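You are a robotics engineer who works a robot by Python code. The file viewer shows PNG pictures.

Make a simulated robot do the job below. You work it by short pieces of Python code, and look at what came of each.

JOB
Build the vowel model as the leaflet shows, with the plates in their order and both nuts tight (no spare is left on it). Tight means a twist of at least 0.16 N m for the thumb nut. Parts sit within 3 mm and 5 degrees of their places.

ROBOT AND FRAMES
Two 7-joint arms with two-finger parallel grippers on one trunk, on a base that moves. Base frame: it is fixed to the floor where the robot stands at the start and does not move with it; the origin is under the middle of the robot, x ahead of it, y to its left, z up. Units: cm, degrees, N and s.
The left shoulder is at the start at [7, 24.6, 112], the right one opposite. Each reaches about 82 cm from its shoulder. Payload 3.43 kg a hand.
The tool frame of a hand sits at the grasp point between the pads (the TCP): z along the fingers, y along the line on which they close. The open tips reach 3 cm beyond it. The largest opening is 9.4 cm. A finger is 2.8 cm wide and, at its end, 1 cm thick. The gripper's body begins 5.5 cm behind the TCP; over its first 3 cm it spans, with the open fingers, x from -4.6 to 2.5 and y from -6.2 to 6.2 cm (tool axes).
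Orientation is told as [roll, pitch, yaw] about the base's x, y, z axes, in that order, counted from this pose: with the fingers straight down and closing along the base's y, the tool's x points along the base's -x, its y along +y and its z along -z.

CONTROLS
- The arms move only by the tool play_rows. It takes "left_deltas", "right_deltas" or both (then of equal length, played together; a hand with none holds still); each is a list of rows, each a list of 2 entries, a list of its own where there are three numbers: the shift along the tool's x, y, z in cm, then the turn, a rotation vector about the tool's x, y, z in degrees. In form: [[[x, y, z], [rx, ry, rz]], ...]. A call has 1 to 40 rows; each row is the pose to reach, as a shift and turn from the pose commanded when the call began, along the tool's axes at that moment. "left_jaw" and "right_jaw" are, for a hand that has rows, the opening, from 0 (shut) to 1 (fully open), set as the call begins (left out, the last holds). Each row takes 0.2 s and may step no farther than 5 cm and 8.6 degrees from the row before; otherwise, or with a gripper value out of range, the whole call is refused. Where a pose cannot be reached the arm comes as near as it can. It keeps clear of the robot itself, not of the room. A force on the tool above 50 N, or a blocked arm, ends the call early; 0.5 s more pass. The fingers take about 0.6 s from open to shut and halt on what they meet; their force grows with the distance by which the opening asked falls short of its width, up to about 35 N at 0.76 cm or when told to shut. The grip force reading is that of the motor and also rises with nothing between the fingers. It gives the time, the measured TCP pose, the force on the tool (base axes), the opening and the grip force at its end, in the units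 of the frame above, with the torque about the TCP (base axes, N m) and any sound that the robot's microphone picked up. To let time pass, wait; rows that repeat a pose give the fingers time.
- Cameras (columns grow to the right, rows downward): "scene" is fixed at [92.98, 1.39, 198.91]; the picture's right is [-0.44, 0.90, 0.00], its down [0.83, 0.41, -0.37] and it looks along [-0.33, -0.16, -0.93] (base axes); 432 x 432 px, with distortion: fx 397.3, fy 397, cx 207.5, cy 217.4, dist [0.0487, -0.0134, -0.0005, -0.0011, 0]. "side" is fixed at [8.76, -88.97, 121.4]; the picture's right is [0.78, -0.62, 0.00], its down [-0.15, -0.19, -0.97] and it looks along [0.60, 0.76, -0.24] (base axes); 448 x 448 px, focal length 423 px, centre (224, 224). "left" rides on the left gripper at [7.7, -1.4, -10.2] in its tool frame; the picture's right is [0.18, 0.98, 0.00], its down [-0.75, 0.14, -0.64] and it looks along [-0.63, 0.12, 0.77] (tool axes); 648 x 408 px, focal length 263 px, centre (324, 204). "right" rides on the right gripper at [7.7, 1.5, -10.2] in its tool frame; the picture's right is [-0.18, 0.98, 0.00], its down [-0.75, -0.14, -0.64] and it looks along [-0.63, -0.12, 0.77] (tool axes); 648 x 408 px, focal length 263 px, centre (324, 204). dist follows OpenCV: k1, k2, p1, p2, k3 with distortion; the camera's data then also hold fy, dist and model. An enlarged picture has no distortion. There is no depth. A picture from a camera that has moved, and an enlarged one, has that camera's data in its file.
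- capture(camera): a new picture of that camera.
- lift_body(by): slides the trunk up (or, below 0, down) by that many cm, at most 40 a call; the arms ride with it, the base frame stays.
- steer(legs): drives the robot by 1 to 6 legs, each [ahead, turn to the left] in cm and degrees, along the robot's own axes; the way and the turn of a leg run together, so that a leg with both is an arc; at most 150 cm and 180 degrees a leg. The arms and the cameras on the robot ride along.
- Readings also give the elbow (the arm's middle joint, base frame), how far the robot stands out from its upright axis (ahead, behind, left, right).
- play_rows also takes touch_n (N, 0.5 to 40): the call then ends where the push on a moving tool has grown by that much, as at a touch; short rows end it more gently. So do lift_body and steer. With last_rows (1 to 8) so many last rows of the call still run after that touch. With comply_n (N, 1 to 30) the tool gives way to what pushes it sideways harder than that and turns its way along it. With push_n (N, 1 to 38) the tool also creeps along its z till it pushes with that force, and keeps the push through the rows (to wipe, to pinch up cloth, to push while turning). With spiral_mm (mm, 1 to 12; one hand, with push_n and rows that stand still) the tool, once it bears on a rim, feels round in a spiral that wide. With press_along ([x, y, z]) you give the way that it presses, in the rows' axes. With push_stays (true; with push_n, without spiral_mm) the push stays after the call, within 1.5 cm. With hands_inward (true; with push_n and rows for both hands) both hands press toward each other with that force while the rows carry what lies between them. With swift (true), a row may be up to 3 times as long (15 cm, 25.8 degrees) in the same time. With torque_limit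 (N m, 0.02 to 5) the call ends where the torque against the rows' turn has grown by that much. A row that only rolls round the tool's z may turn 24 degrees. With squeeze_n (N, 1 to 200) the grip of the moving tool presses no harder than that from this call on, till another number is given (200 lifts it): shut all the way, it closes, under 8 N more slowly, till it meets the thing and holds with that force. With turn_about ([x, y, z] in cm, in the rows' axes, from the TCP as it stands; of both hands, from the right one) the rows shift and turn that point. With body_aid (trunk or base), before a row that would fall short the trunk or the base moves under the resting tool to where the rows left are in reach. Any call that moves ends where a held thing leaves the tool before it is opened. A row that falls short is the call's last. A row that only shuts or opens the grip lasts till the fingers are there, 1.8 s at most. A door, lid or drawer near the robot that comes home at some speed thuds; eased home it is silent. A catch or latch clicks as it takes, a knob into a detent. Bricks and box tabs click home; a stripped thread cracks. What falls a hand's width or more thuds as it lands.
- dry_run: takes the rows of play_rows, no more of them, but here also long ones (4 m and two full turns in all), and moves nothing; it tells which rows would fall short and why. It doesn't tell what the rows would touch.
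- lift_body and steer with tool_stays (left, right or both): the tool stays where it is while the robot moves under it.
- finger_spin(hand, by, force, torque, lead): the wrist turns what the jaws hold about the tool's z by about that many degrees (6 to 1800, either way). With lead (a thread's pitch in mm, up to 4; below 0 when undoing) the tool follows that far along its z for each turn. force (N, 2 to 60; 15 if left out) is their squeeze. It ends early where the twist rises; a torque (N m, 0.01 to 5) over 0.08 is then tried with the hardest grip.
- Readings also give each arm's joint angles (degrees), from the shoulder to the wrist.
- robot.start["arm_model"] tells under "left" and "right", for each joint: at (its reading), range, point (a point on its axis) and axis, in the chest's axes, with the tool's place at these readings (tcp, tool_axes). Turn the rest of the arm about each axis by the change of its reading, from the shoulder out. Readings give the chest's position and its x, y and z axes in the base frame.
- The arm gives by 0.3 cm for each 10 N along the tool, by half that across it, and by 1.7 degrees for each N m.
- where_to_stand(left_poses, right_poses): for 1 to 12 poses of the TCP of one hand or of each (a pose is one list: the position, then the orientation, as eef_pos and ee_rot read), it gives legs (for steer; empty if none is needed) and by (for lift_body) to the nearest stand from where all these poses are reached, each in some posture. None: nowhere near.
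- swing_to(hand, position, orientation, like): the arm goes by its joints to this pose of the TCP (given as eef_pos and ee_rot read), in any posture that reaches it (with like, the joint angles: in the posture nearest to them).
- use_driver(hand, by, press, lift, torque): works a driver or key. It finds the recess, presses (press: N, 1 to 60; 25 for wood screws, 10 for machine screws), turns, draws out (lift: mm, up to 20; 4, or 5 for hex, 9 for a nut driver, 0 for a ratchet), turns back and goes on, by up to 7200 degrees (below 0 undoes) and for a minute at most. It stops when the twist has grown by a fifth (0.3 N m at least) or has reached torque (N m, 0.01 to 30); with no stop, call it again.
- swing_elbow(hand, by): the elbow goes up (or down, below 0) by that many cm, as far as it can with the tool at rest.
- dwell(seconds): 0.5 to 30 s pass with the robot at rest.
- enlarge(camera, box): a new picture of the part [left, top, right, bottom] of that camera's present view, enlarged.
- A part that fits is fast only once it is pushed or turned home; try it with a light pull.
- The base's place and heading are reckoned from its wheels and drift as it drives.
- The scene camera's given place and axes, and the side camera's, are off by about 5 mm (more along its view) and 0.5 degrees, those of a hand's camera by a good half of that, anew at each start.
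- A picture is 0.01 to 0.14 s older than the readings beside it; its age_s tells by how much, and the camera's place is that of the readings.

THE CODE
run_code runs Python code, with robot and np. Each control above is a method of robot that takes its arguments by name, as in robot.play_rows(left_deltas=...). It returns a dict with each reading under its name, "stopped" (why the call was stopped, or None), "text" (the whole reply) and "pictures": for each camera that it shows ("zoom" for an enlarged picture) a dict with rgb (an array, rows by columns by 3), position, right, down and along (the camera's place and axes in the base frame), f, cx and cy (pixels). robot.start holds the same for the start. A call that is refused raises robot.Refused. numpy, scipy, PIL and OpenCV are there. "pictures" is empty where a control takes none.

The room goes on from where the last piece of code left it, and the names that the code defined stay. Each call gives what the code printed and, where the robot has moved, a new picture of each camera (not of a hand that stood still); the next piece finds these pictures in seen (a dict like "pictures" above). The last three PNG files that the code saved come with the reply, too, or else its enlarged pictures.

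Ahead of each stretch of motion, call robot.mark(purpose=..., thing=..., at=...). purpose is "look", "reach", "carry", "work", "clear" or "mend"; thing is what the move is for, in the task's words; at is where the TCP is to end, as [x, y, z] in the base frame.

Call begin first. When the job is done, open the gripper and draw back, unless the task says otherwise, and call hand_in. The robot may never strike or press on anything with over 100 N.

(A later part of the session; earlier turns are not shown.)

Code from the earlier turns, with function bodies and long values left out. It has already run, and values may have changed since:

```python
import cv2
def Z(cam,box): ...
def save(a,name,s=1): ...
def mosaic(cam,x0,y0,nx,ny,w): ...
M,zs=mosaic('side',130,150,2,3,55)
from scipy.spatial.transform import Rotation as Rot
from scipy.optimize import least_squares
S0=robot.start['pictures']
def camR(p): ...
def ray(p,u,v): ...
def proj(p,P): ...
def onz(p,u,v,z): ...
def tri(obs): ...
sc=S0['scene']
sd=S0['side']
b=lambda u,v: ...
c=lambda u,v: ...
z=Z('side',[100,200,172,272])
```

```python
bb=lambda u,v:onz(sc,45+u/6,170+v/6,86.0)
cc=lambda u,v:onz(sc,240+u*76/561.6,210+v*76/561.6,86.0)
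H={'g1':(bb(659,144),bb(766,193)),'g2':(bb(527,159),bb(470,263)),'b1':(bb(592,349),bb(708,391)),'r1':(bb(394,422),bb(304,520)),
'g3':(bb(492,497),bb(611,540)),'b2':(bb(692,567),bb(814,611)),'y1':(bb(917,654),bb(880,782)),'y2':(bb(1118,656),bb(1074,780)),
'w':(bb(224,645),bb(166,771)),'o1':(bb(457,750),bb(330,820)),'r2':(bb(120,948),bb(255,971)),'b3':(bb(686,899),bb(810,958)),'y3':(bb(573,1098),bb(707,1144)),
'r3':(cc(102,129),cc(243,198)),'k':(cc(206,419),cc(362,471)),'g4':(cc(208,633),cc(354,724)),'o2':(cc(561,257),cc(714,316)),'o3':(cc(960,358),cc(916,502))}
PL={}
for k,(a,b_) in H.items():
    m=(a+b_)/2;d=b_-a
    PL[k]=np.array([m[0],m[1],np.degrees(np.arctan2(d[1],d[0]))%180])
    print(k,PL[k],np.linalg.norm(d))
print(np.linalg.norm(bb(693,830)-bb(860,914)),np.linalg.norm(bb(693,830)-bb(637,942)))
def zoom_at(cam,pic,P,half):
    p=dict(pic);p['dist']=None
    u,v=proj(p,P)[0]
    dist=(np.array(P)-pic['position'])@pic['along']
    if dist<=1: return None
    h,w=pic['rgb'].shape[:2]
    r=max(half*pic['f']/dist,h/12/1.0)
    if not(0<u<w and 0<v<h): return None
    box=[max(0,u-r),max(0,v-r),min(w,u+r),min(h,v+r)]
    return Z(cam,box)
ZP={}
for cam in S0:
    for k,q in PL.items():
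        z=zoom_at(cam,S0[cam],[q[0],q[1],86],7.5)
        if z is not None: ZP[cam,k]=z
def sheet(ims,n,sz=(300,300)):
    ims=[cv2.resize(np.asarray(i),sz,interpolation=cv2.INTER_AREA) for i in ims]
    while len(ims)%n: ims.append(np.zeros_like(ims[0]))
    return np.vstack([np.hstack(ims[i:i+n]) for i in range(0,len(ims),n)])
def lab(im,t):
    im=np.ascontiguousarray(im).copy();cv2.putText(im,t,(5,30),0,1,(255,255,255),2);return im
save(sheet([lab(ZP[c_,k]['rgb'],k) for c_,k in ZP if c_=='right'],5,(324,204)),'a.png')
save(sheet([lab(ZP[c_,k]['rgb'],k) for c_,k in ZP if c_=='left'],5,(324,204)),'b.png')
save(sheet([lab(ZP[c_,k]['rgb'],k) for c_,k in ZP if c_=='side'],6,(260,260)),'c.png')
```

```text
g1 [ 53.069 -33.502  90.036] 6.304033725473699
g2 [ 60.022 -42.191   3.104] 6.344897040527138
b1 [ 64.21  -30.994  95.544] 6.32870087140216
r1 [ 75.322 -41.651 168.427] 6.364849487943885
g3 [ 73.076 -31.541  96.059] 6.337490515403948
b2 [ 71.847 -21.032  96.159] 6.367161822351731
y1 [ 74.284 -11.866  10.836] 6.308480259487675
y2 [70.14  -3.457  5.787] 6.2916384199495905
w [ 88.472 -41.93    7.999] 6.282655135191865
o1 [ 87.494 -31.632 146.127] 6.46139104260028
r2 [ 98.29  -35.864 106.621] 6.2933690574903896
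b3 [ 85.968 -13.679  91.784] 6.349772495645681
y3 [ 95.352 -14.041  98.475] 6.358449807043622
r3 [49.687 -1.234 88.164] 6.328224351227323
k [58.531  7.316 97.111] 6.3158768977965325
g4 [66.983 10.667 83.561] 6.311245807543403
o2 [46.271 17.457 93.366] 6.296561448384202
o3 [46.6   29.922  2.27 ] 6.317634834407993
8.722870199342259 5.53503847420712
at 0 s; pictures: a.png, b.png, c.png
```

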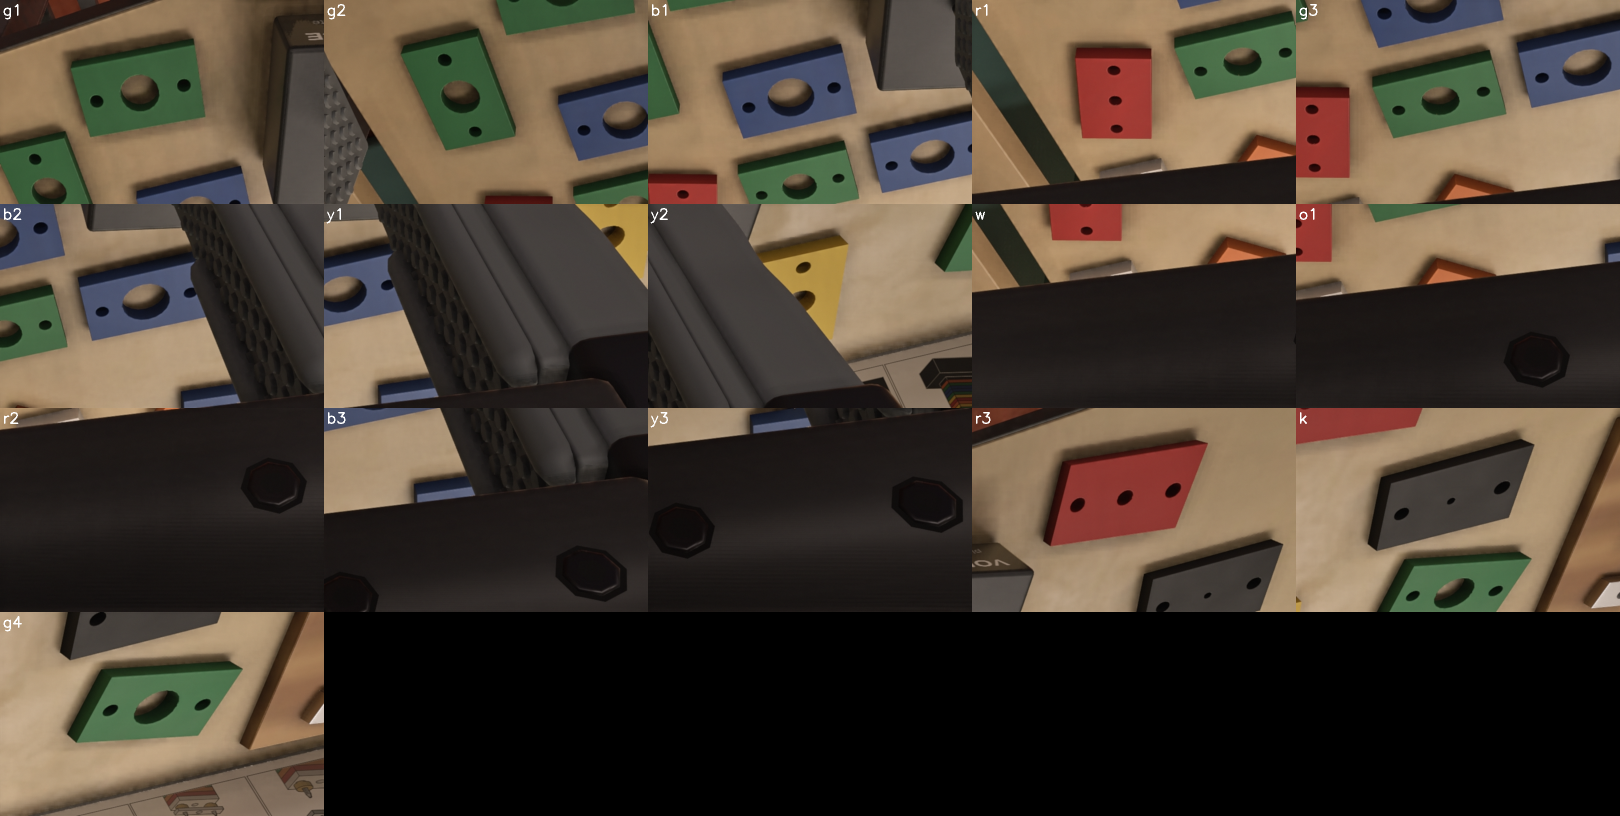

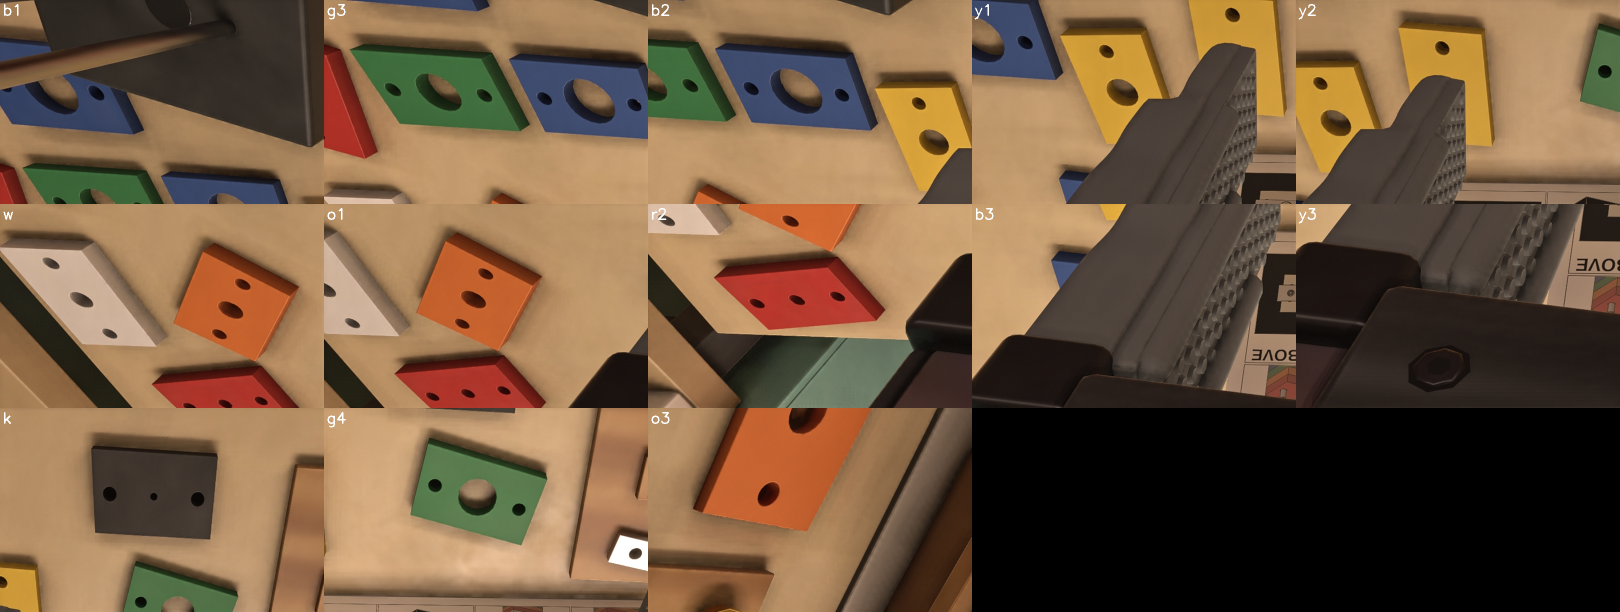

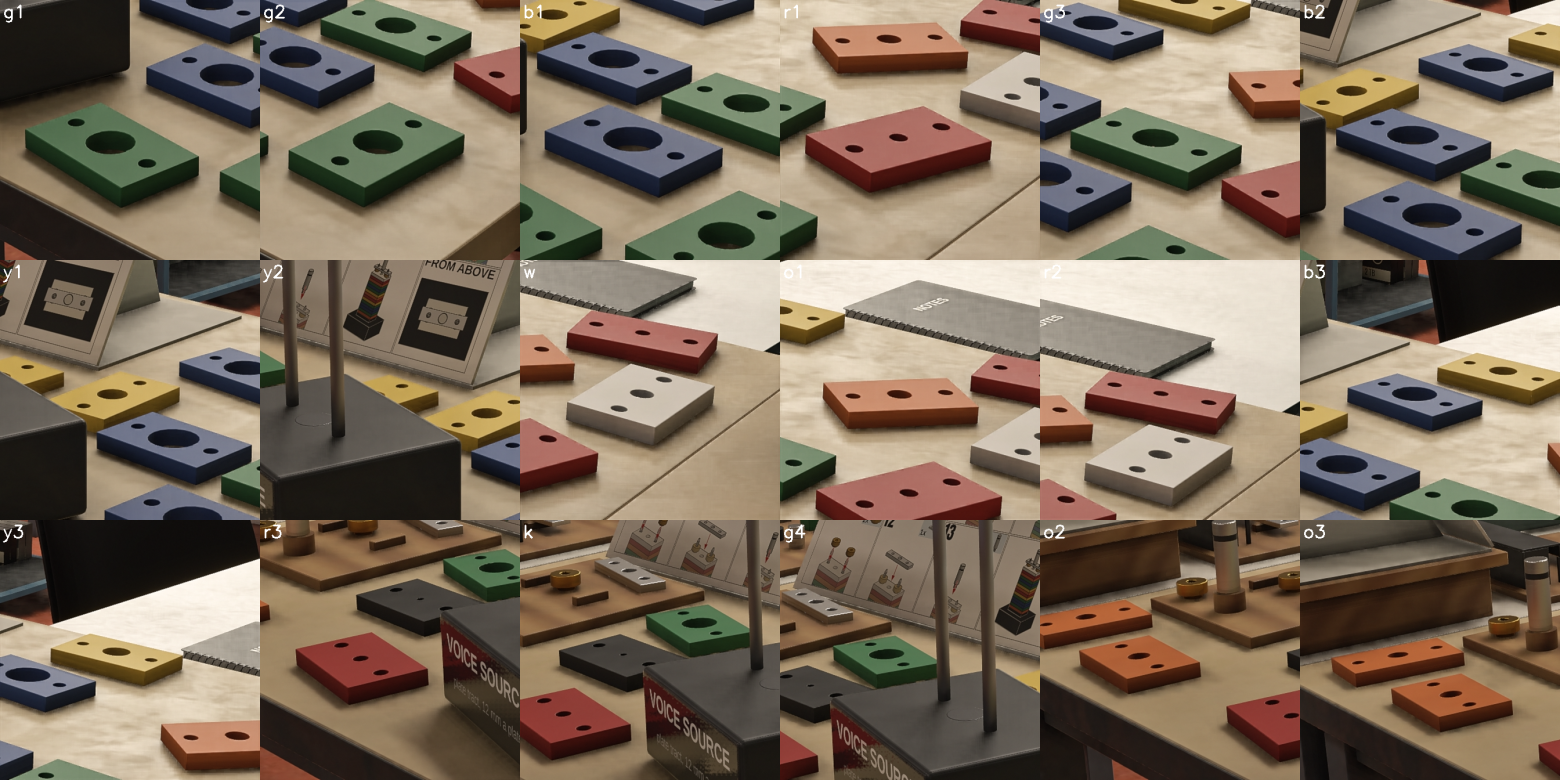

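```python
from scipy.ndimage import map_coordinates, gaussian_filter
DIM=dict(L=8.8,W=5.6,s=6.4,d=1.0,T=1.2)
BORE={'g':2.8,'b':3.6,'y':2.3,'o':1.7,'r':1.1,'w':1.4,'k':0.5}
CORR={c_:np.zeros(6) for c_ in S0}
def fix(p,c6):
    q=dict(p);R=camR(p)
    q['position']=np.array(p['position'])+R.T@c6[:3]
    R2=Rot.from_rotvec(np.radians(c6[3:])).as_matrix().T@R
    q['right'],q['down'],q['along']=R2
    return q
def plate_pts(q,z,loc):
    a=np.radians(q[2]);c_,s_=np.cos(a),np.sin(a);loc=np.atleast_2d(loc)
    return np.stack([q[0]+c_*loc[:,0]-s_*loc[:,1],q[1]+s_*loc[:,0]+c_*loc[:,1],z+(loc[:,2] if loc.shape[1]>2 else 0*loc[:,0])],1)
man={('right','g1'):[(97,101),(184,85)],('right','g2'):[(120,60),(151,131)],('right','r1'):[(141,70),(144,128)],('right','r3'):[(105,97),(201,82)],('right','k'):[(105,105),(206,80)],('right','g4'):[(110,98),(202,92)],
('left','g3'):[(69,89),(160,95)],('left','o1'):[(161,70),(138,120)],('left','k'):[(109,86),(197,91)],('left','g4'):[(111,77),(195,101)],('left','r2'):[(109,99),(190,92)],
('side','g1'):[(76,122),(147,163)],('side','g2'):[(80,160),(153,124)],('side','r1'):[(74,148),(161,127)],('side','y3'):[(83,123),(151,140)],('side','r3'):[(80,123),(123,154)],('side','o2'):[(77,121),(120,152)],('side','r2'):[(76,125),(168,142)]}
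OB=[]
for (c_,k),uv in man.items():
    z=ZP[c_,k];uv=np.array(uv,float)*(448/260 if c_=='side' else 2)
    pr=proj(z,plate_pts(PL[k],86,[[-3.2,0],[3.2,0]]))
    if (pr[1]-pr[0])@(uv[1]-uv[0])<0: uv=uv[::-1]
    OB.append((c_,k,z,uv))
scu=dict(sc);scu['dist']=None
for k in PL: OB.append(('scene',k,scu,proj(scu,plate_pts(PL[k],86,[[-3.165,0],[3.165,0]]))))
KS=list(PL);CS=list(S0)
SIG={'scene':[.5,.5,.8,.5,.5,.5],'side':[.5,.5,.8,.5,.5,.5],'left':[.3,.3,.4,.3,.3,.3],'right':[.3,.3,.4,.3,.3,.3]}
def res(x):
    C={c_:x[6*i:6*i+6] for i,c_ in enumerate(CS)};Q={k:x[24+3*i:27+3*i] for i,k in enumerate(KS)};zt,s=x[-2:]
    r=[C[c_]/SIG[c_] for c_ in CS]
    for c_,k,z,uv in OB:
        P=plate_pts(Q[k],zt,[[-s/2,0],[s/2,0]]);p=fix(z,C[c_])
        r.append(((proj(p,P)-uv)*np.linalg.norm(P[0]-p['position'])/p['f']/0.06).ravel())
    return np.concatenate(r)
x0=np.concatenate([np.zeros(24)]+[PL[k] for k in KS]+[[86,6.4]])
o=least_squares(res,x0);x=o.x
print(x[:24].reshape(4,6),x[-2:],np.std(o.fun))
CORR={c_:x[6*i:6*i+6].copy() for i,c_ in enumerate(CS)};PL={k:x[24+3*i:27+3*i].copy() for i,k in enumerate(KS)};ZT=x[-2]
def rectify(p,q,z,half=(6,4.5),res_=0.03):
    xs=np.arange(-half[0],half[0],res_)+res_/2;ys=np.arange(-half[1],half[1],res_)+res_/2
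    X,Y=np.meshgrid(xs,-ys);uv=proj(p,plate_pts(q,z,np.stack([X.ravel(),Y.ravel()],1)))-0.5
    return cv2.remap(np.ascontiguousarray(p['rgb']),uv[:,0].reshape(X.shape).astype(np.float32),uv[:,1].reshape(X.shape).astype(np.float32),cv2.INTER_LINEAR)
ims=[]
for c_,k in [('scene','g1'),('right','g1'),('side','g1'),('scene','k'),('left','k'),('right','k'),('scene','b3'),('scene','o1'),('scene','y1'),('scene','r1'),('scene','w'),('left','g4')]:
    im=rectify(fix(ZP[c_,k],CORR[c_]),PL[k],ZT)
    cv2.rectangle(im,(int(200-4.4/.03),int(150-2.8/.03)),(int(200+4.4/.03),int(150+2.8/.03)),(255,255,255),1)
    for sx in(-3.2,3.2): cv2.circle(im,(int(200+sx/.03),150),int(.5/.03),(255,255,255),1)
    cv2.circle(im,(200,150),int(BORE[k[0]]/2/.03),(255,255,255),1)
    ims.append(lab(im,c_+k))
save(sheet(ims,3,(400,300)),'a.png')
```

```text
[[-0.352 -0.537 -0.002  0.483 -0.074 -0.116]
 [ 0.33  -0.136  0.239 -0.024 -0.008 -0.078]
 [-0.052 -0.054 -0.38   0.063 -0.156  0.053]
 [ 0.585 -0.039  0.724 -0.102  0.398  0.161]] [86.239  6.362] 1.0344685666358338
at 0 s; pictures: a.png
```

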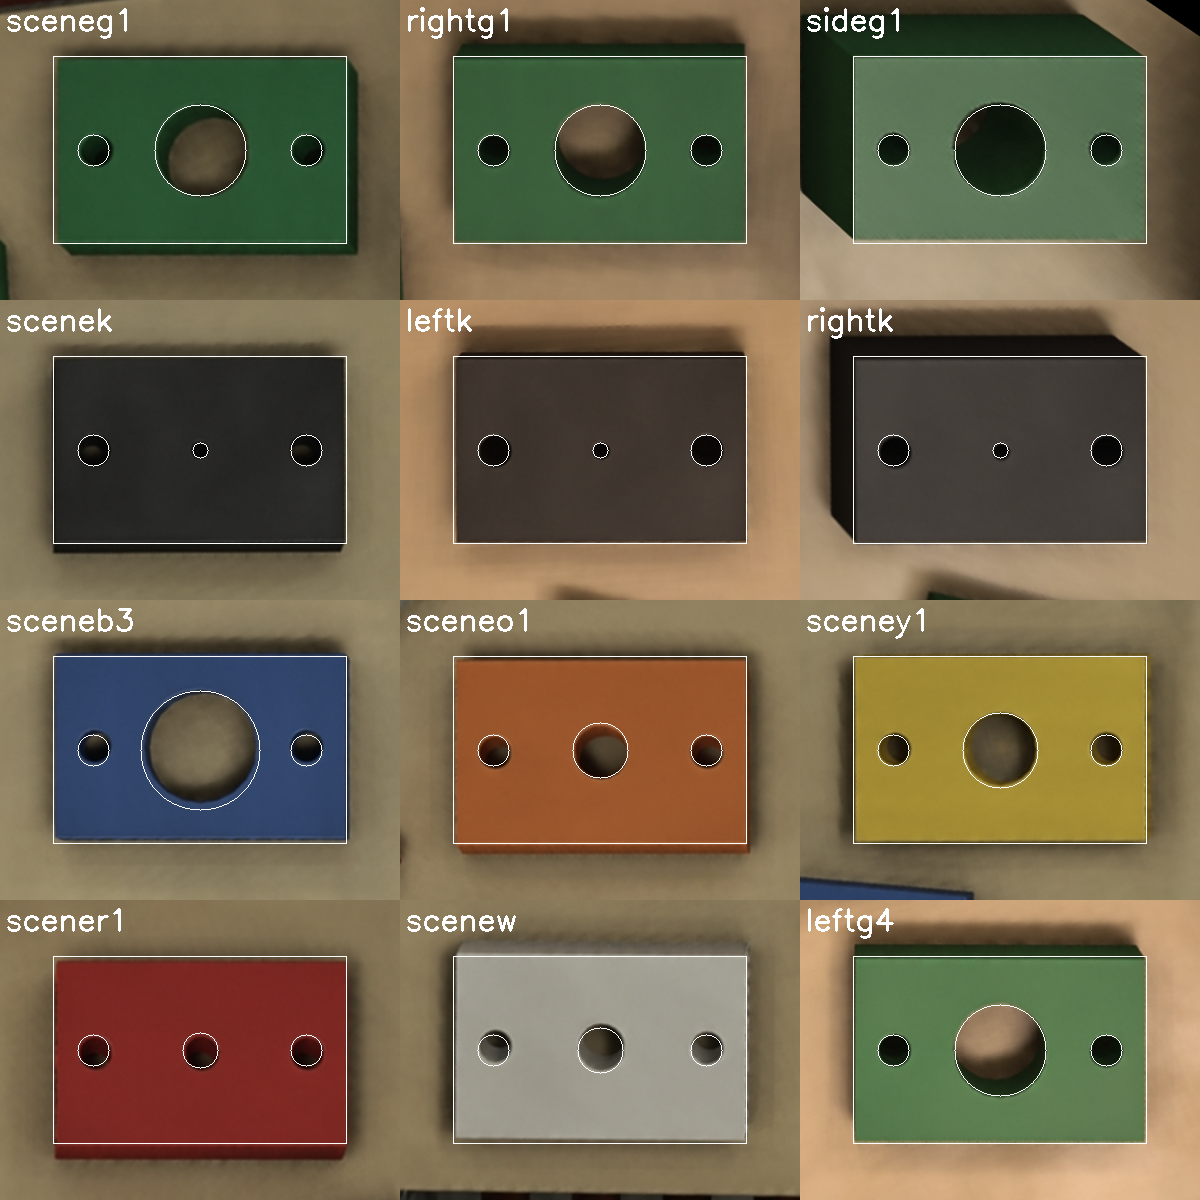

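```python
def plate_model(k,D=None,bore=None):
    D=D or DIM;L,W,s,d=D['L'],D['W'],D['s'],D['d'];bo=bore or BORE[k[0]]
    P=[];T=[]
    for t in np.linspace(-.46,.46,14):
        for sg in(-1,1): P.append([t*L,sg*W/2,0]);T.append([1,0,0])
    for t in np.linspace(-.44,.44,10):
        for sg in(-1,1): P.append([sg*L/2,t*W,0]);T.append([0,1,0])
    for cx,r,n in((-s/2,d/2,16),(s/2,d/2,16),(0,bo/2,20)):
        for a in np.arange(n)*2*np.pi/n: P.append([cx+r*np.cos(a),r*np.sin(a),0]);T.append([-np.sin(a),np.cos(a),0])
    return np.array(P,float),np.array(T,float)
def smooth(p,sg=1.0):
    key='_s%.1f'%sg
    if key not in p: p[key]=gaussian_filter(np.sqrt(p['rgb'].astype(np.float32))*16,(sg,sg,0))
    return p[key]
def find_edges(img,p,P,T,rng_cm,thr=1.5,sgn=None):
    uv=proj(p,P);t=proj(p,P+0.01*T)-uv;t/=np.linalg.norm(t,axis=1)[:,None]+1e-12;n=np.stack([-t[:,1],t[:,0]],1)
    pxcm=p['f']/((P-p['position'])@p['along'])
    R=max(2.5,rng_cm*np.median(pxcm));ss=np.arange(-R-1,R+1.01,0.5)
    prof=0
    for off in(-1,0,1):
        pts=uv[:,None,:]+ss[None,:,None]*n[:,None,:]+off*t[:,None,:]-0.5
        prof=prof+np.stack([map_coordinates(img[:,:,c_],[pts[...,1],pts[...,0]],order=1,mode='nearest') for c_ in range(3)],-1)/3
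    dd=prof[:,2:]-prof[:,:-2]
    g=np.linalg.norm(dd,axis=2);s2=ss[1:-1]
    if sgn is not None: g=g*(dd.sum(2)*np.reshape(sgn,(-1,1))>0)
    gw=g*np.exp(-0.5*(s2/(R*0.8))**2)
    i=np.argmax(gw,1);ok=(i>0)&(i<len(s2)-1);i=np.clip(i,1,len(s2)-2);a=np.arange(len(P))
    g0,g1,g2=g[a,i-1],g[a,i],g[a,i+1];den=g0-2*g1+g2
    dl=np.clip(np.where(den<-1e-6,0.5*(g0-g2)/np.minimum(den,-1e-6),0),-1,1)
    h,w=img.shape[:2]
    ok&=(g1>thr)&(uv[:,0]>3)&(uv[:,0]<w-3)&(uv[:,1]>3)&(uv[:,1]<h-3)
    return ok,uv+n*(s2[i]+0.5*dl)[:,None],n,pxcm
USE=[('scene',k) for k in KS]+[('right',k) for k in['g1','g2','b1','r1','g3','r3','k','g4']]+[('left',k) for k in['g3','b2','w','o1','r2','k','g4','o3']]+[('side',k) for k in KS if k not in('y2','k')]
BK=list(BORE)
def unpack(x):
    C={c_:x[6*i:6*i+6] for i,c_ in enumerate(CS)};Q={k:x[24+3*i:27+3*i] for i,k in enumerate(KS)};j=24+3*len(KS)
    return C,Q,x[j],dict(L=x[j+1],W=x[j+2],s=x[j+3],d=x[j+4],T=1.2),dict(zip(BK,x[j+5:]))
x=np.concatenate([CORR[c_] for c_ in CS]+[PL[k] for k in KS]+[[ZT,8.8,5.6,6.4,1.0],[BORE[k] for k in BK]])
for it,rg in enumerate((0.2,0.12,0.1)):
    C,Q,zt,D,B=unpack(x);E=[]
    for c_,k in USE:
        P,T=plate_model(k,D,B[k[0]]);Pw=plate_pts(Q[k],zt,P);Tw=plate_pts(Q[k],zt,P+T)-Pw
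        E.append(find_edges(smooth(ZP[c_,k]),fix(ZP[c_,k],C[c_]),Pw,Tw,rg))
    def res(x):
        C,Q,zt,D,B=unpack(x);r=[C[c_]/SIG[c_]*0.3 for c_ in CS];MM={b_:plate_model(b_,D,B[b_])[0] for b_ in BK}
        for (c_,k),(ok,tg,n,pc) in zip(USE,E):
            e=((proj(fix(ZP[c_,k],C[c_]),plate_pts(Q[k],zt,MM[k[0]]))-tg)*n).sum(1)/pc
            r.append(e[ok]/0.025)
        return np.concatenate(r)
    o=least_squares(res,x,loss='soft_l1',max_nfev=10);x=o.x
    C,Q,zt,D,B=unpack(x);print(x[:24].reshape(4,6),zt,D,B,np.median(np.abs(o.fun))*0.025)
CORR={c_:C[c_].copy() for c_ in CS};PL={k:Q[k].copy() for k in KS};ZT=zt
for k in KS: print(k,PL[k])
```

```text
[[-0.463 -0.047 -0.575  0.726 -0.014 -0.134]
 [ 0.324 -0.202  0.11   0.024 -0.082 -0.072]
 [-0.059 -0.077 -0.501  0.039 -0.     0.046]
 [ 0.566  0.125  0.444 -0.043  0.397  0.14 ]] 86.10213889957916 {'L': np.float64(8.770577846016064), 'W': np.float64(5.563539918981408), 's': np.float64(6.385419365393651), 'd': np.float64(0.9371082637866598), 'T': 1.2} {'g': np.float64(2.790713177334376), 'b': np.float64(3.38194764459025), 'y': np.float64(2.177811098977089), 'o': np.float64(1.5777098189118213), 'r': np.float64(0.9739398647850656), 'w': np.float64(1.3736190282744183), 'k': np.float64(0.469668202537358)} 0.007493444107957186
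[[-0.475 -0.034 -0.571  0.734 -0.008 -0.137]
 [ 0.324 -0.201  0.109  0.027 -0.081 -0.073]
 [-0.063 -0.079 -0.508  0.038  0.006  0.047]
 [ 0.561  0.126  0.452 -0.041  0.398  0.139]] 86.10570284775245 {'L': np.float64(8.768853701370244), 'W': np.float64(5.561053994743248), 's': np.float64(6.385017684537495), 'd': np.float64(0.9415302741051521), 'T': 1.2} {'g': np.float64(2.792011227707227), 'b': np.float64(3.3856425016211835), 'y': np.float64(2.1780671014485518), 'o': np.float64(1.5809601271475666), 'r': np.float64(0.9784629730538054), 'w': np.float64(1.378896398746468), 'k': np.float64(0.4733811477228213)} 0.007040017958760168
[[-0.479 -0.032 -0.571  0.735 -0.005 -0.137]
 [ 0.325 -0.201  0.108  0.028 -0.081 -0.073]
 [-0.063 -0.079 -0.51   0.038  0.007  0.047]
 [ 0.56   0.127  0.453 -0.041  0.397  0.139]] 86.10638210352586 {'L': np.float64(8.768766168178876), 'W': np.float64(5.560668056913974), 's': np.float64(6.385005028496364), 'd': np.float64(0.9414917606279066), 'T': 1.2} {'g': np.float64(2.791975671224224), 'b': np.float64(3.3861967155254753), 'y': np.float64(2.177803430519974), 'o': np.float64(1.581319600891807), 'r': np.float64(0.9777727899863307), 'w': np.float64(1.3783223234944333), 'k': np.float64(0.47304695693258864)} 0.007001932471177894
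g1 [ 51.806 -34.733  90.445]
g2 [ 58.854 -43.559   3.658]
b1 [ 63.102 -32.169  95.624]
r1 [ 74.267 -42.773 168.548]
g3 [ 72.047 -32.675  96.53 ]
b2 [ 70.781 -22.09   96.149]
y1 [ 73.224 -12.879  11.211]
y2 [69.004 -4.437  5.697]
w [ 87.599 -43.035   7.935]
o1 [ 86.621 -32.677 147.05 ]
r2 [ 97.409 -36.897 107.166]
b3 [ 84.894 -14.668  91.947]
y3 [ 94.431 -15.001  98.418]
r3 [48.367 -2.288 88.216]
k [57.331  6.382 97.35 ]
g4 [65.81   9.726 83.619]
o2 [44.97  16.483 93.495]
o3 [45.256 29.174  2.242]
at 0 s; pictures: none, as the robot has not moved
```

```python
DIM=dict(L=8.78,W=5.57,s=6.39,d=0.945,T=1.2);BORE=dict(g=2.8,b=3.39,y=2.19,o=1.59,r=0.98,w=1.39,k=0.48)
sc=fix(S0['scene'],CORR['scene']);sc['dist']=None;sd=fix(S0['side'],CORR['side']);lf=fix(S0['left'],CORR['left']);rt=fix(S0['right'],CORR['right'])
def grid(z,step=50):
    im=np.ascontiguousarray(z['rgb']).copy();return im
zt1=fix(Z('scene',[180,170,230,220]),CORR['scene']);zt2=fix(Z('side',[160,148,200,188]),CORR['side'])
zb1=fix(Z('scene',[168,190,244,266]),CORR['scene']);zb2=fix(Z('side',[138,235,228,325]),CORR['side'])
save(np.hstack([cv2.resize(zt1['rgb'],(864,864),interpolation=cv2.INTER_CUBIC),cv2.resize(zt2['rgb'],(896,896),interpolation=cv2.INTER_CUBIC)[:864]]),'a.png')
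g=lambda a:(255*(a/255.)**0.6).astype(np.uint8)
save(np.hstack([cv2.resize(g(zb1['rgb']),(864,864),interpolation=cv2.INTER_CUBIC),cv2.resize(g(zb2['rgb']),(896,896),interpolation=cv2.INTER_CUBIC)[:864]]),'b.png')
```

```text
at 0 s; pictures: a.png, b.png
```

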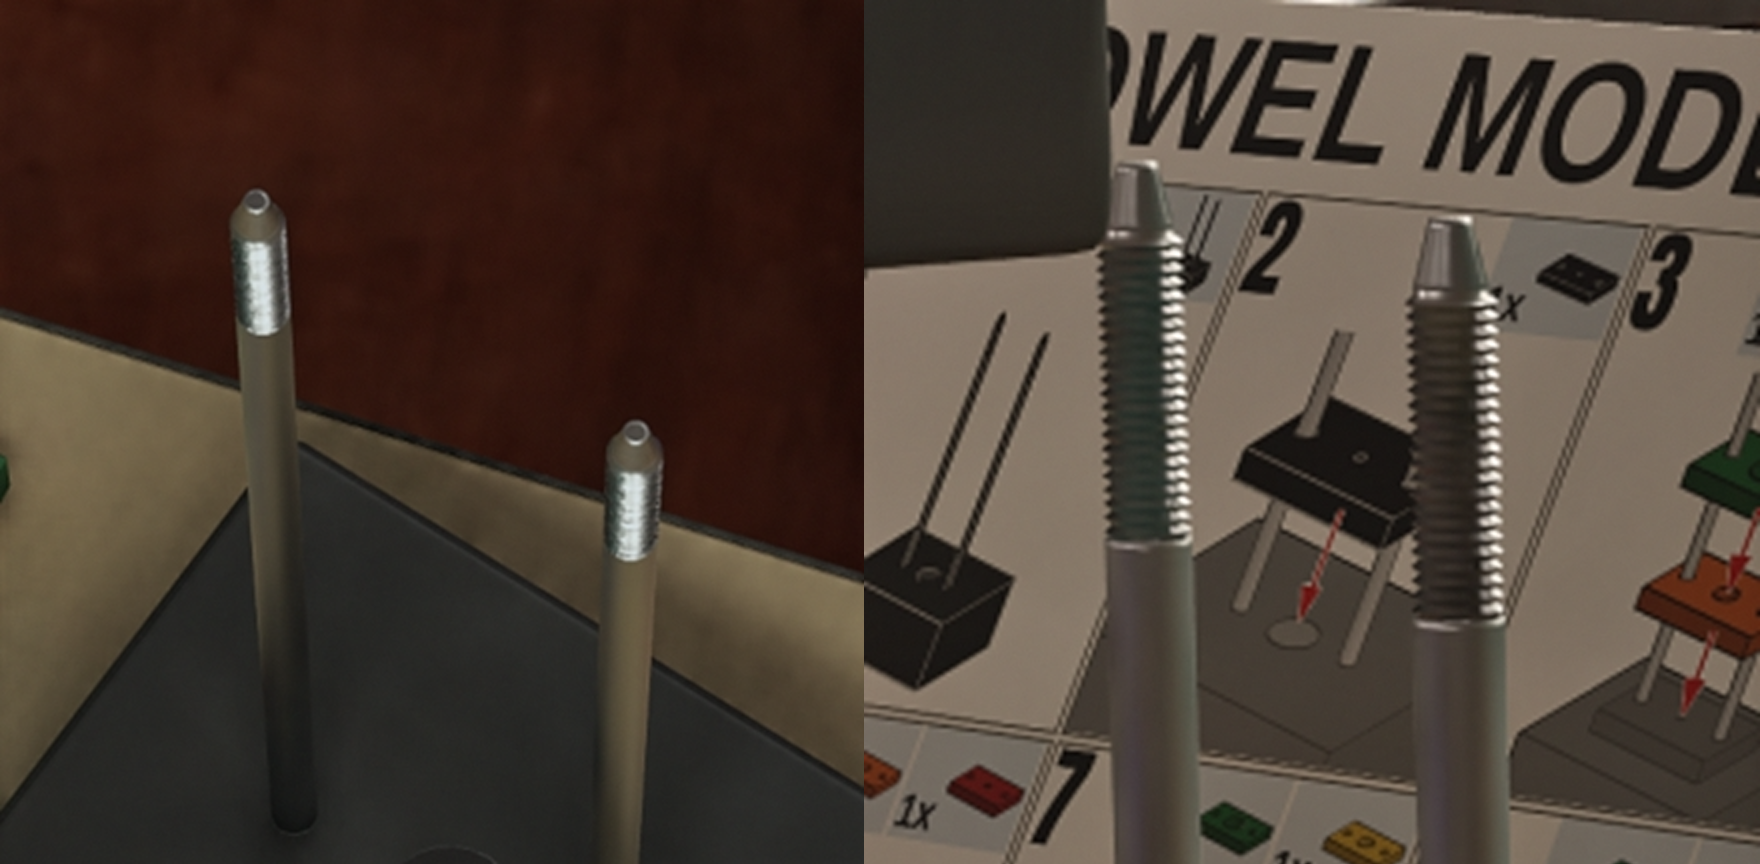

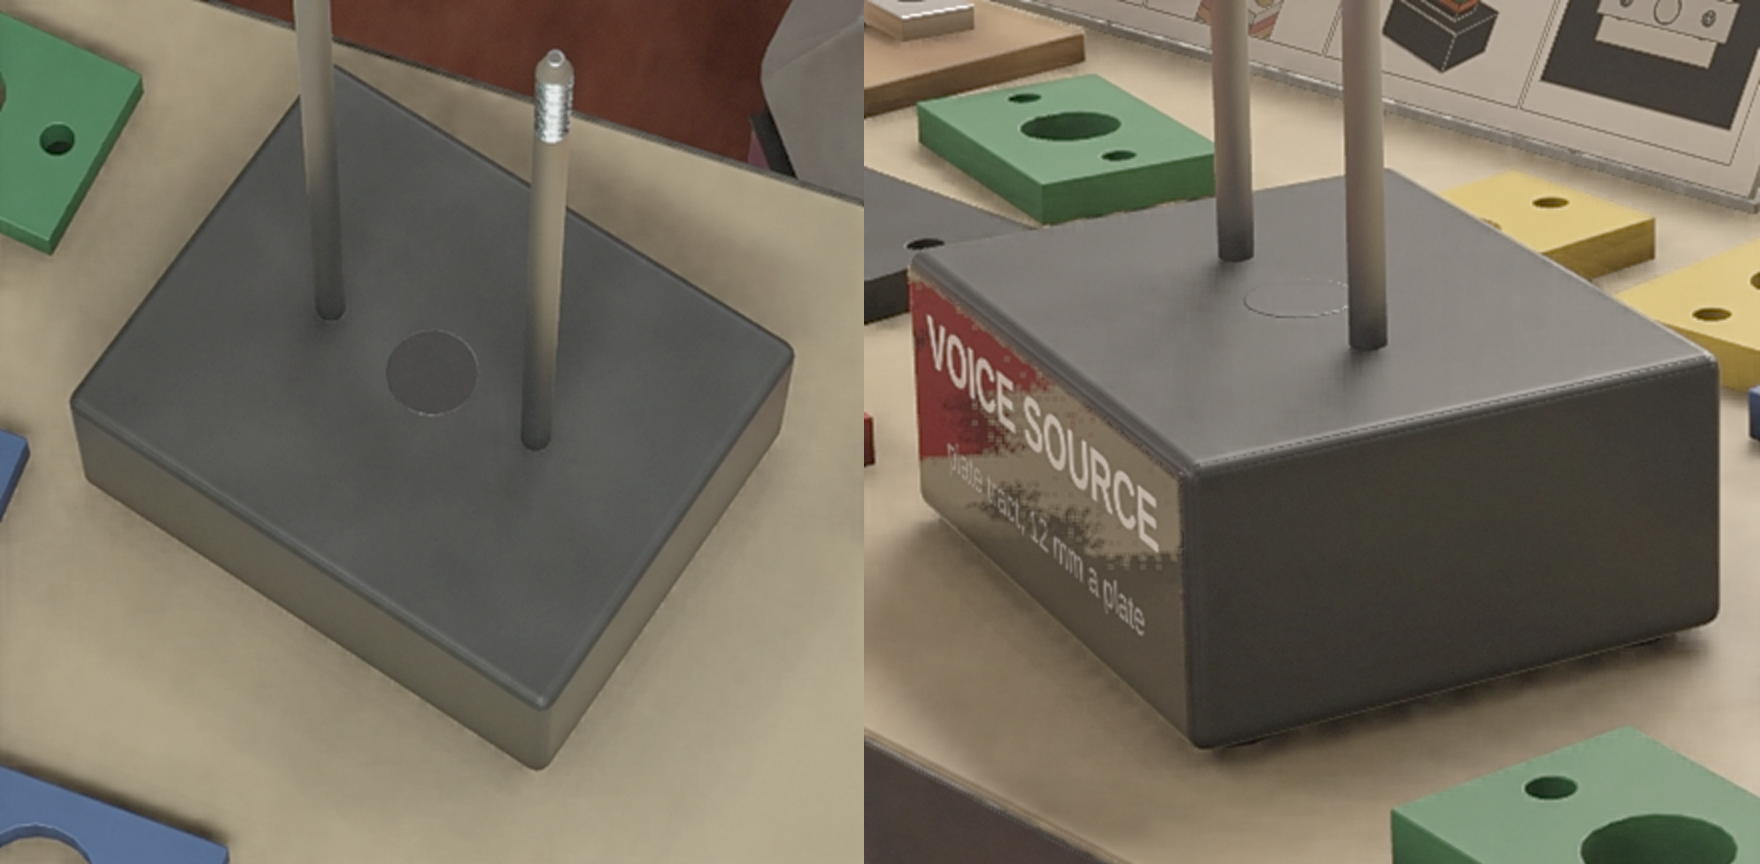

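```python
def T2(za,a,zb,b_): return tri([(za,a[0]/2,a[1]/2),(zb,(b_[0]-864)/2,b_[1]/2)])
print('tipR',T2(zt1,(257,201),zt2,(1450,219)))
print('tipL',T2(zt1,(636,432),zt2,(1137,164)))
print('footR',T2(zb1,(330,307),zb2,(1368,343)))
print('footL',T2(zb1,(536,437),zb2,(1236,256)))
print('disc',T2(zb1,(432,372),zb2,(1299,297)))
print('c1',T2(zb1,(322,57),zb2,(1193,472)),'c2',T2(zb1,(72,402),zb2,(1718,360)),'c3',T2(zb1,(541,706),zb2,(1388,168)),'c4',T2(zb1,(794,352),zb2,(910,259)))
tipR=T2(zt1,(257,201),zt2,(1450,219))[0];tipL=T2(zt1,(636,432),zt2,(1137,164))[0]
pc=zt2['f']/((tipR-zt2['position'])@zt2['along'])*2
print('px/cm',pc,'rod d',(1506-1414)/pc,'tip d',(1474-1428)/pc,'cone bottom',(1488-1417)/pc,'cone h',(291-219)/pc,'thread end',(625-219)/pc)
zy1=fix(Z('scene',[298,268,378,360]),CORR['scene']);zy2=fix(Z('side',[75,200,150,260]),CORR['side']);zy3=fix(Z('left',[360,50,510,180]),CORR['left'])
save(zy1,'a.png',2);save(zy2,'b.png',2);save(zy3,'c.png',2)
```

```text
tipR (array([ 54.719, -21.451, 113.748]), [0.002318267551650402, 0.0023182675516492755])
tipL (array([ 55.575, -15.131, 113.743]), [0.005126059329275808, 0.005126059329284036])
footR (array([ 54.697, -21.48 ,  91.25 ]), [0.007326646557982666, 0.007326646557994504])
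footL (array([ 55.561, -15.128,  91.224]), [0.003823125089244422, 0.0038231250892389324])
disc (array([ 55.133, -18.295,  91.257]), [0.02113814398892878, 0.021138143988952373])
c1 (array([ 48.35 , -24.949,  91.143]), [0.00822844545597279, 0.008228445455979278]) c2 (array([ 59.958, -26.289,  91.044]), [0.018002029352665927, 0.018002029352640017]) c3 (array([ 61.885, -11.841,  91.101]), [0.06234984845320525, 0.06234984845319529]) c4 (array([ 50.352, -10.199,  90.958]), [0.02791652569026827, 0.027916525690276865])
px/cm 117.80337884892202 rod d 0.7809623195781694 tip d 0.3904811597890847 cone bottom 0.6026991814135872 cone h 0.6111879022785673 thread end 3.4464206711819214
at 0 s; pictures: a.png, b.png, c.png
```

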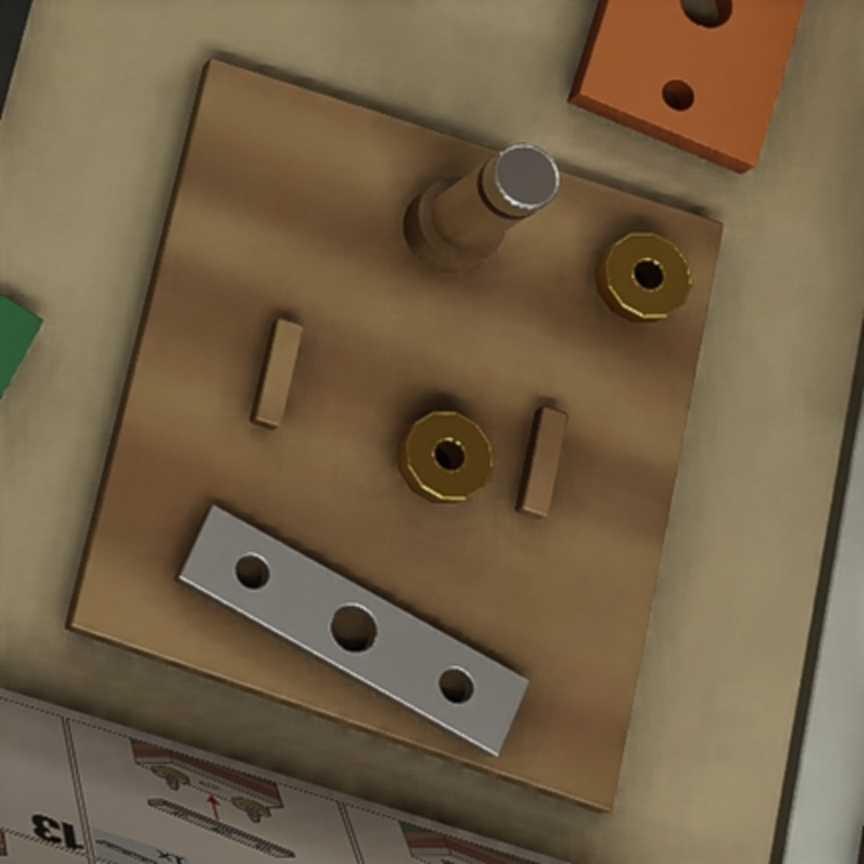

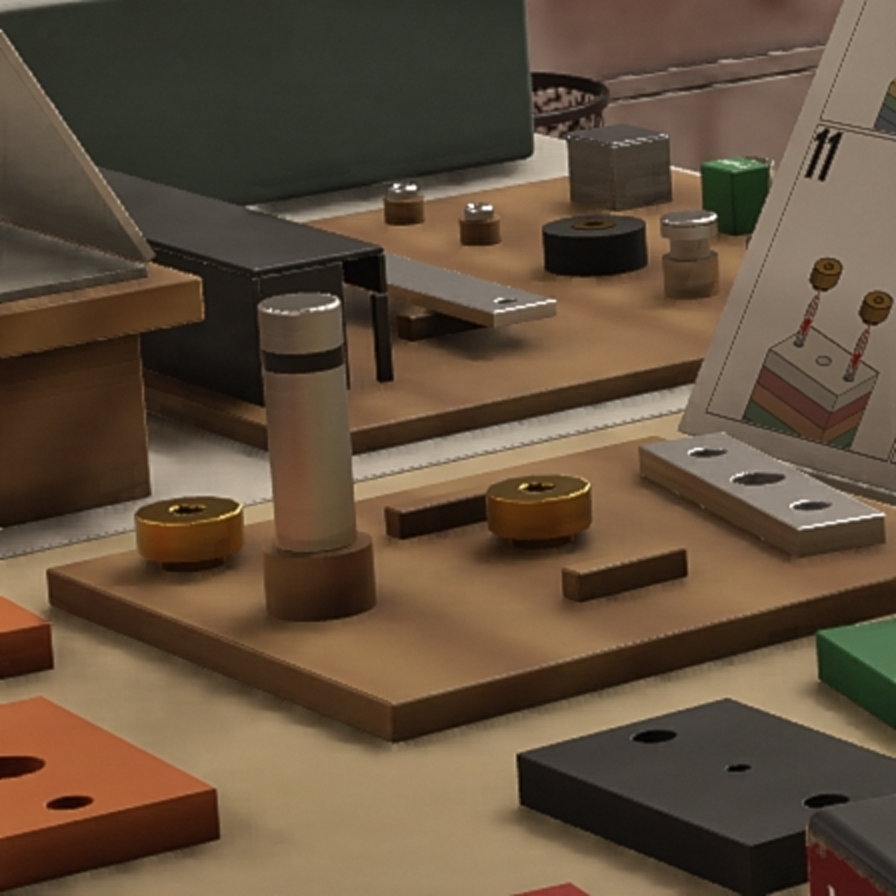

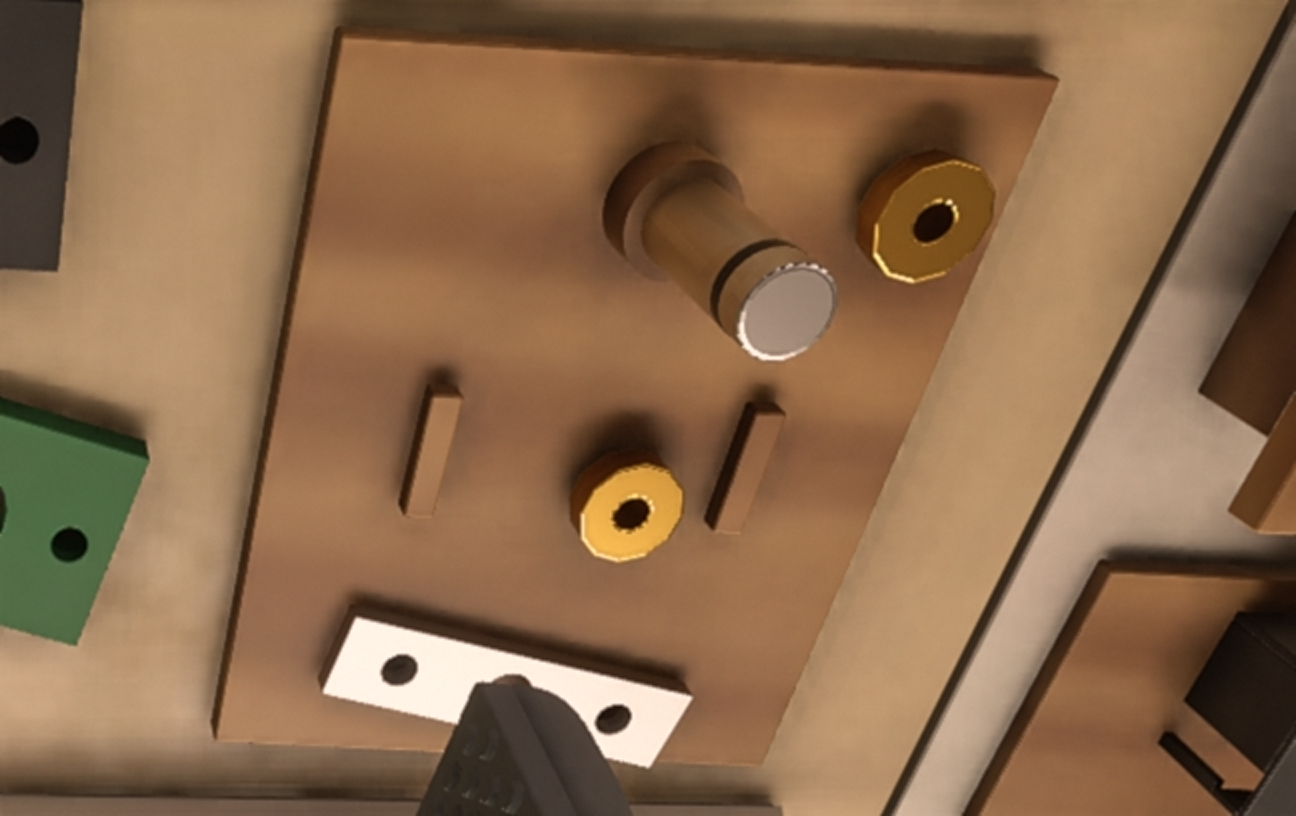

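```python
def T3(a=None,b_=None,c_=None):
    return tri([(z,p[0]/2,p[1]/2) for z,p in((zy1,a),(zy2,b_),(zy3,c_)) if p is not None])
pts={'nut1':T3((648,274),(189,510),(933,222)),'nut2':T3((449,455),(539,487),(631,513)),'mic':T3((526,176),(299,304),(788,311)),
'barL':T3((456,685),(706,452),(613,718)),'barC':T3((354,627),(758,478)),'barR':T3((252,570),(810,506),(399,669)),
'tr1':T3((210,60),(393,705),(343,36)),'tr2':T3((722,223),(49,571),(1057,77)),'tr3':T3((612,808),None,(765,764)),'tr4':T3((70,625),None,(219,739)),
'bar_c1':T3((213,505),(797,528),(355,616)),'bar_c2':T3((528,681),(640,445),(692,695)),'bar_c3':T3((498,753),(724,433),(650,766)),'bar_c4':T3((179,577),(884,513),(324,692))}
for k,v in pts.items(): print(k,v[0],np.round(v[1],2))
for nm,P,w in(('nut',pts['nut1'][0],(136,244)),('mic',pts['mic'][0],(260,341)),('micbase',pts['mic'][0],(264,375))):
    pc=zy2['f']/((P-zy2['position'])@zy2['along'])*2;print(nm,(w[1]-w[0])/pc,pc)
def zalong(z,P,u,v):
    o,d=ray(z,u,v);t=((P[:2]-o[:2])@d[:2])/(d[:2]@d[:2]);return (o+t*d)[2]
P=pts['mic'][0];print('mic cup top',zalong(zy2,P,318/2,542/2),'cup bottom',zalong(zy2,P,320/2,603/2))
P=pts['nut1'][0];print('nut bottom',zalong(zy2,P,190/2,550/2))
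# leaflet corners
print('leaf bottom near',tri([(sc,208,319),(sd,226.5,254)]),'top near',tri([(sc,191,369),(sd,263.5,153.5)]))
print('leaf bottom far',onz(sc,360,365,85.2),'top far',onz(sc,396,428,109))
AM=robot.start['arm_model']
R0=np.diag([-1.,1,-1])
def rot2R(e): return Rot.from_euler('xyz',e,degrees=True).as_matrix()@R0
def R2rot(R): return Rot.from_matrix(R@R0).as_euler('xyz',degrees=True)
def rodr(a,t):
    K=np.array([[0,-a[2],a[1]],[a[2],0,-a[0]],[-a[1],a[0],0]]);return np.eye(3)+np.sin(t)*K+(1-np.cos(t))*K@K
for h in AM:
    m=AM[h];m['A']=np.array(m['axis'])/np.linalg.norm(m['axis'],axis=1)[:,None];m['P']=np.array(m['point']);m['q0']=np.array(m['at']);m['rg']=np.array(m['range'])
    U,_,Vt=np.linalg.svd(np.array(m['tool_axes']).T);m['Rt']=U@Vt
def fk(h,q):
    m=AM[h];R=np.eye(3);t=np.zeros(3);ax=[];pt=[]
    for i in range(7):
        ax.append(R@m['A'][i]);pt.append(R@m['P'][i]+t)
        Ri=rodr(m['A'][i],np.radians(q[i]-m['q0'][i]));t=t+R@(m['P'][i]-Ri@m['P'][i]);R=R@Ri
    return R@np.array(m['tcp'])+t,R@m['Rt'],np.array(ax),np.array(pt)
for h in AM: 
    p,R,ax,pt=fk(h,np.zeros(7));print(h,p,R,ax,pt,sep='\n')
```

```text
nut1 [54.549 29.884 87.322] [0.   0.01 0.01]
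nut2 [62.225 26.315 87.334] [0.01 0.01 0.02]
mic [55.516 24.329 93.449] [0.02 0.01 0.02]
barL [68.145 28.795 86.737] [0.02 0.02 0.01]
barC [67.951 25.608 86.748] [0.01 0.01]
barR [67.749 22.411 86.733] [0.01 0.01 0.02]
tr1 [53.678 16.077 85.858] [0.03 0.02 0.03]
tr2 [51.57  31.768 85.864] [0.03 0.04 0.03]
tr3 [69.193 34.153 85.953] [0.04 0.04]
tr4 [71.347 18.448 85.806] [0.08 0.08]
bar_c1 [66.487 20.732 86.725] [0.02 0.02 0.03]
bar_c2 [67.114 30.618 86.712] [0.01 0.03 0.03]
bar_c3 [69.444 30.48  86.718] [0.05 0.07 0.03]
bar_c4 [68.851 20.615 86.725] [0.04 0.01 0.04]
nut 2.6837037565940918 40.24289183731054
mic 1.9309371246618097 41.9485435157225
micbase 2.646099022684702 41.9485435157225
mic cup top 87.55565547092284 cup bottom 86.02572464234233
nut bottom 86.29114648119926
leaf bottom near (array([78.447, -5.488, 85.507]), [0.5930755341844867, 0.5930755341844783]) top near (array([ 92.903,  -3.015, 111.407]), [0.09324360638576482, 0.09324360638578985])
leaf bottom far [71.517 36.239 85.2  ] top far [ 84.313  39.177 109.   ]
left
[  6.989  24.643 -81.389]
[[-1. -0.  0.]
 [-0.  1. -0.]
 [-0. -0. -1.]]
[[ 0.    -1.     0.   ]
 [ 1.     0.     0.   ]
 [-0.     0.     1.   ]
 [-0.     1.    -0.   ]
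 [-0.     0.     1.   ]
 [ 0.    -0.866  0.5  ]
 [-0.     0.     1.   ]]
[[  6.98   17.72    0.01 ]
 [  6.974  24.64    0.017]
 [  6.98   24.641  -8.676]
 [  4.013  24.646 -28.949]
 [  6.975  24.64  -39.652]
 [  6.978  24.647 -62.389]
 [  6.984  24.64  -67.889]]
right
[  7.    -24.622 -81.394]
[[-1.  0.  0.]
 [ 0.  1. -0.]
 [-0. -0. -1.]]
[[ 0.    -1.     0.   ]
 [-1.     0.    -0.   ]
 [ 0.    -0.    -1.   ]
 [-0.     1.    -0.   ]
 [ 0.    -0.    -1.   ]
 [ 0.    -0.866 -0.5  ]
 [ 0.    -0.    -1.   ]]
[[  6.98  -17.69    0.01 ]
 [  6.98  -24.61    0.011]
 [  6.979 -24.608  -8.678]
 [  4.016 -24.621 -28.948]
 [  6.978 -24.616 -39.651]
 [  6.988 -24.621 -62.394]
 [  6.997 -24.623 -67.894]]
at 0 s; pictures: none, as the robot has not moved
```

```python
zg1=fix(Z('side',[20,0,200,180]),CORR['side']);zg2=fix(Z('scene',[135,25,235,135]),CORR['scene']);zg3=fix(Z('scene',[275,170,375,270]),CORR['scene'])
def drawtool(z,p,R,s=2):
    im=cv2.resize(g(z['rgb']),None,fx=s,fy=s,interpolation=cv2.INTER_CUBIC)
    def L(a,b_,col):
        uv=proj(z,np.array([a,b_])@R.T+p)*s;cv2.line(im,tuple(uv[0].astype(int)),tuple(uv[1].astype(int)),col,1)
    for zz in(-5.5,-8.5):
        c4=[(-4.6,-6.2,zz),(2.5,-6.2,zz),(2.5,6.2,zz),(-4.6,6.2,zz)]
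        for i in range(4): L(c4[i],c4[(i+1)%4],(0,255,0))
    L((0,-4.7,3),(0,4.7,3),(255,0,0));L((0,0,3),(0,0,-19),(255,255,0));L((0,0,-10.2),(7.7,0,-10.2),(0,255,255))
    return im
st=robot.start
pR,RR=np.array(st['right_eef_pos']),rot2R(st['right_ee_rot']);pL,RL=np.array(st['left_eef_pos']),rot2R(st['left_ee_rot'])
save(drawtool(zg1,pR,RR,3),'a.png');save(np.hstack([drawtool(zg2,pR,RR),drawtool(zg3,pL,RL)]),'b.png')
```

```text
at 0 s; pictures: a.png, b.png
```

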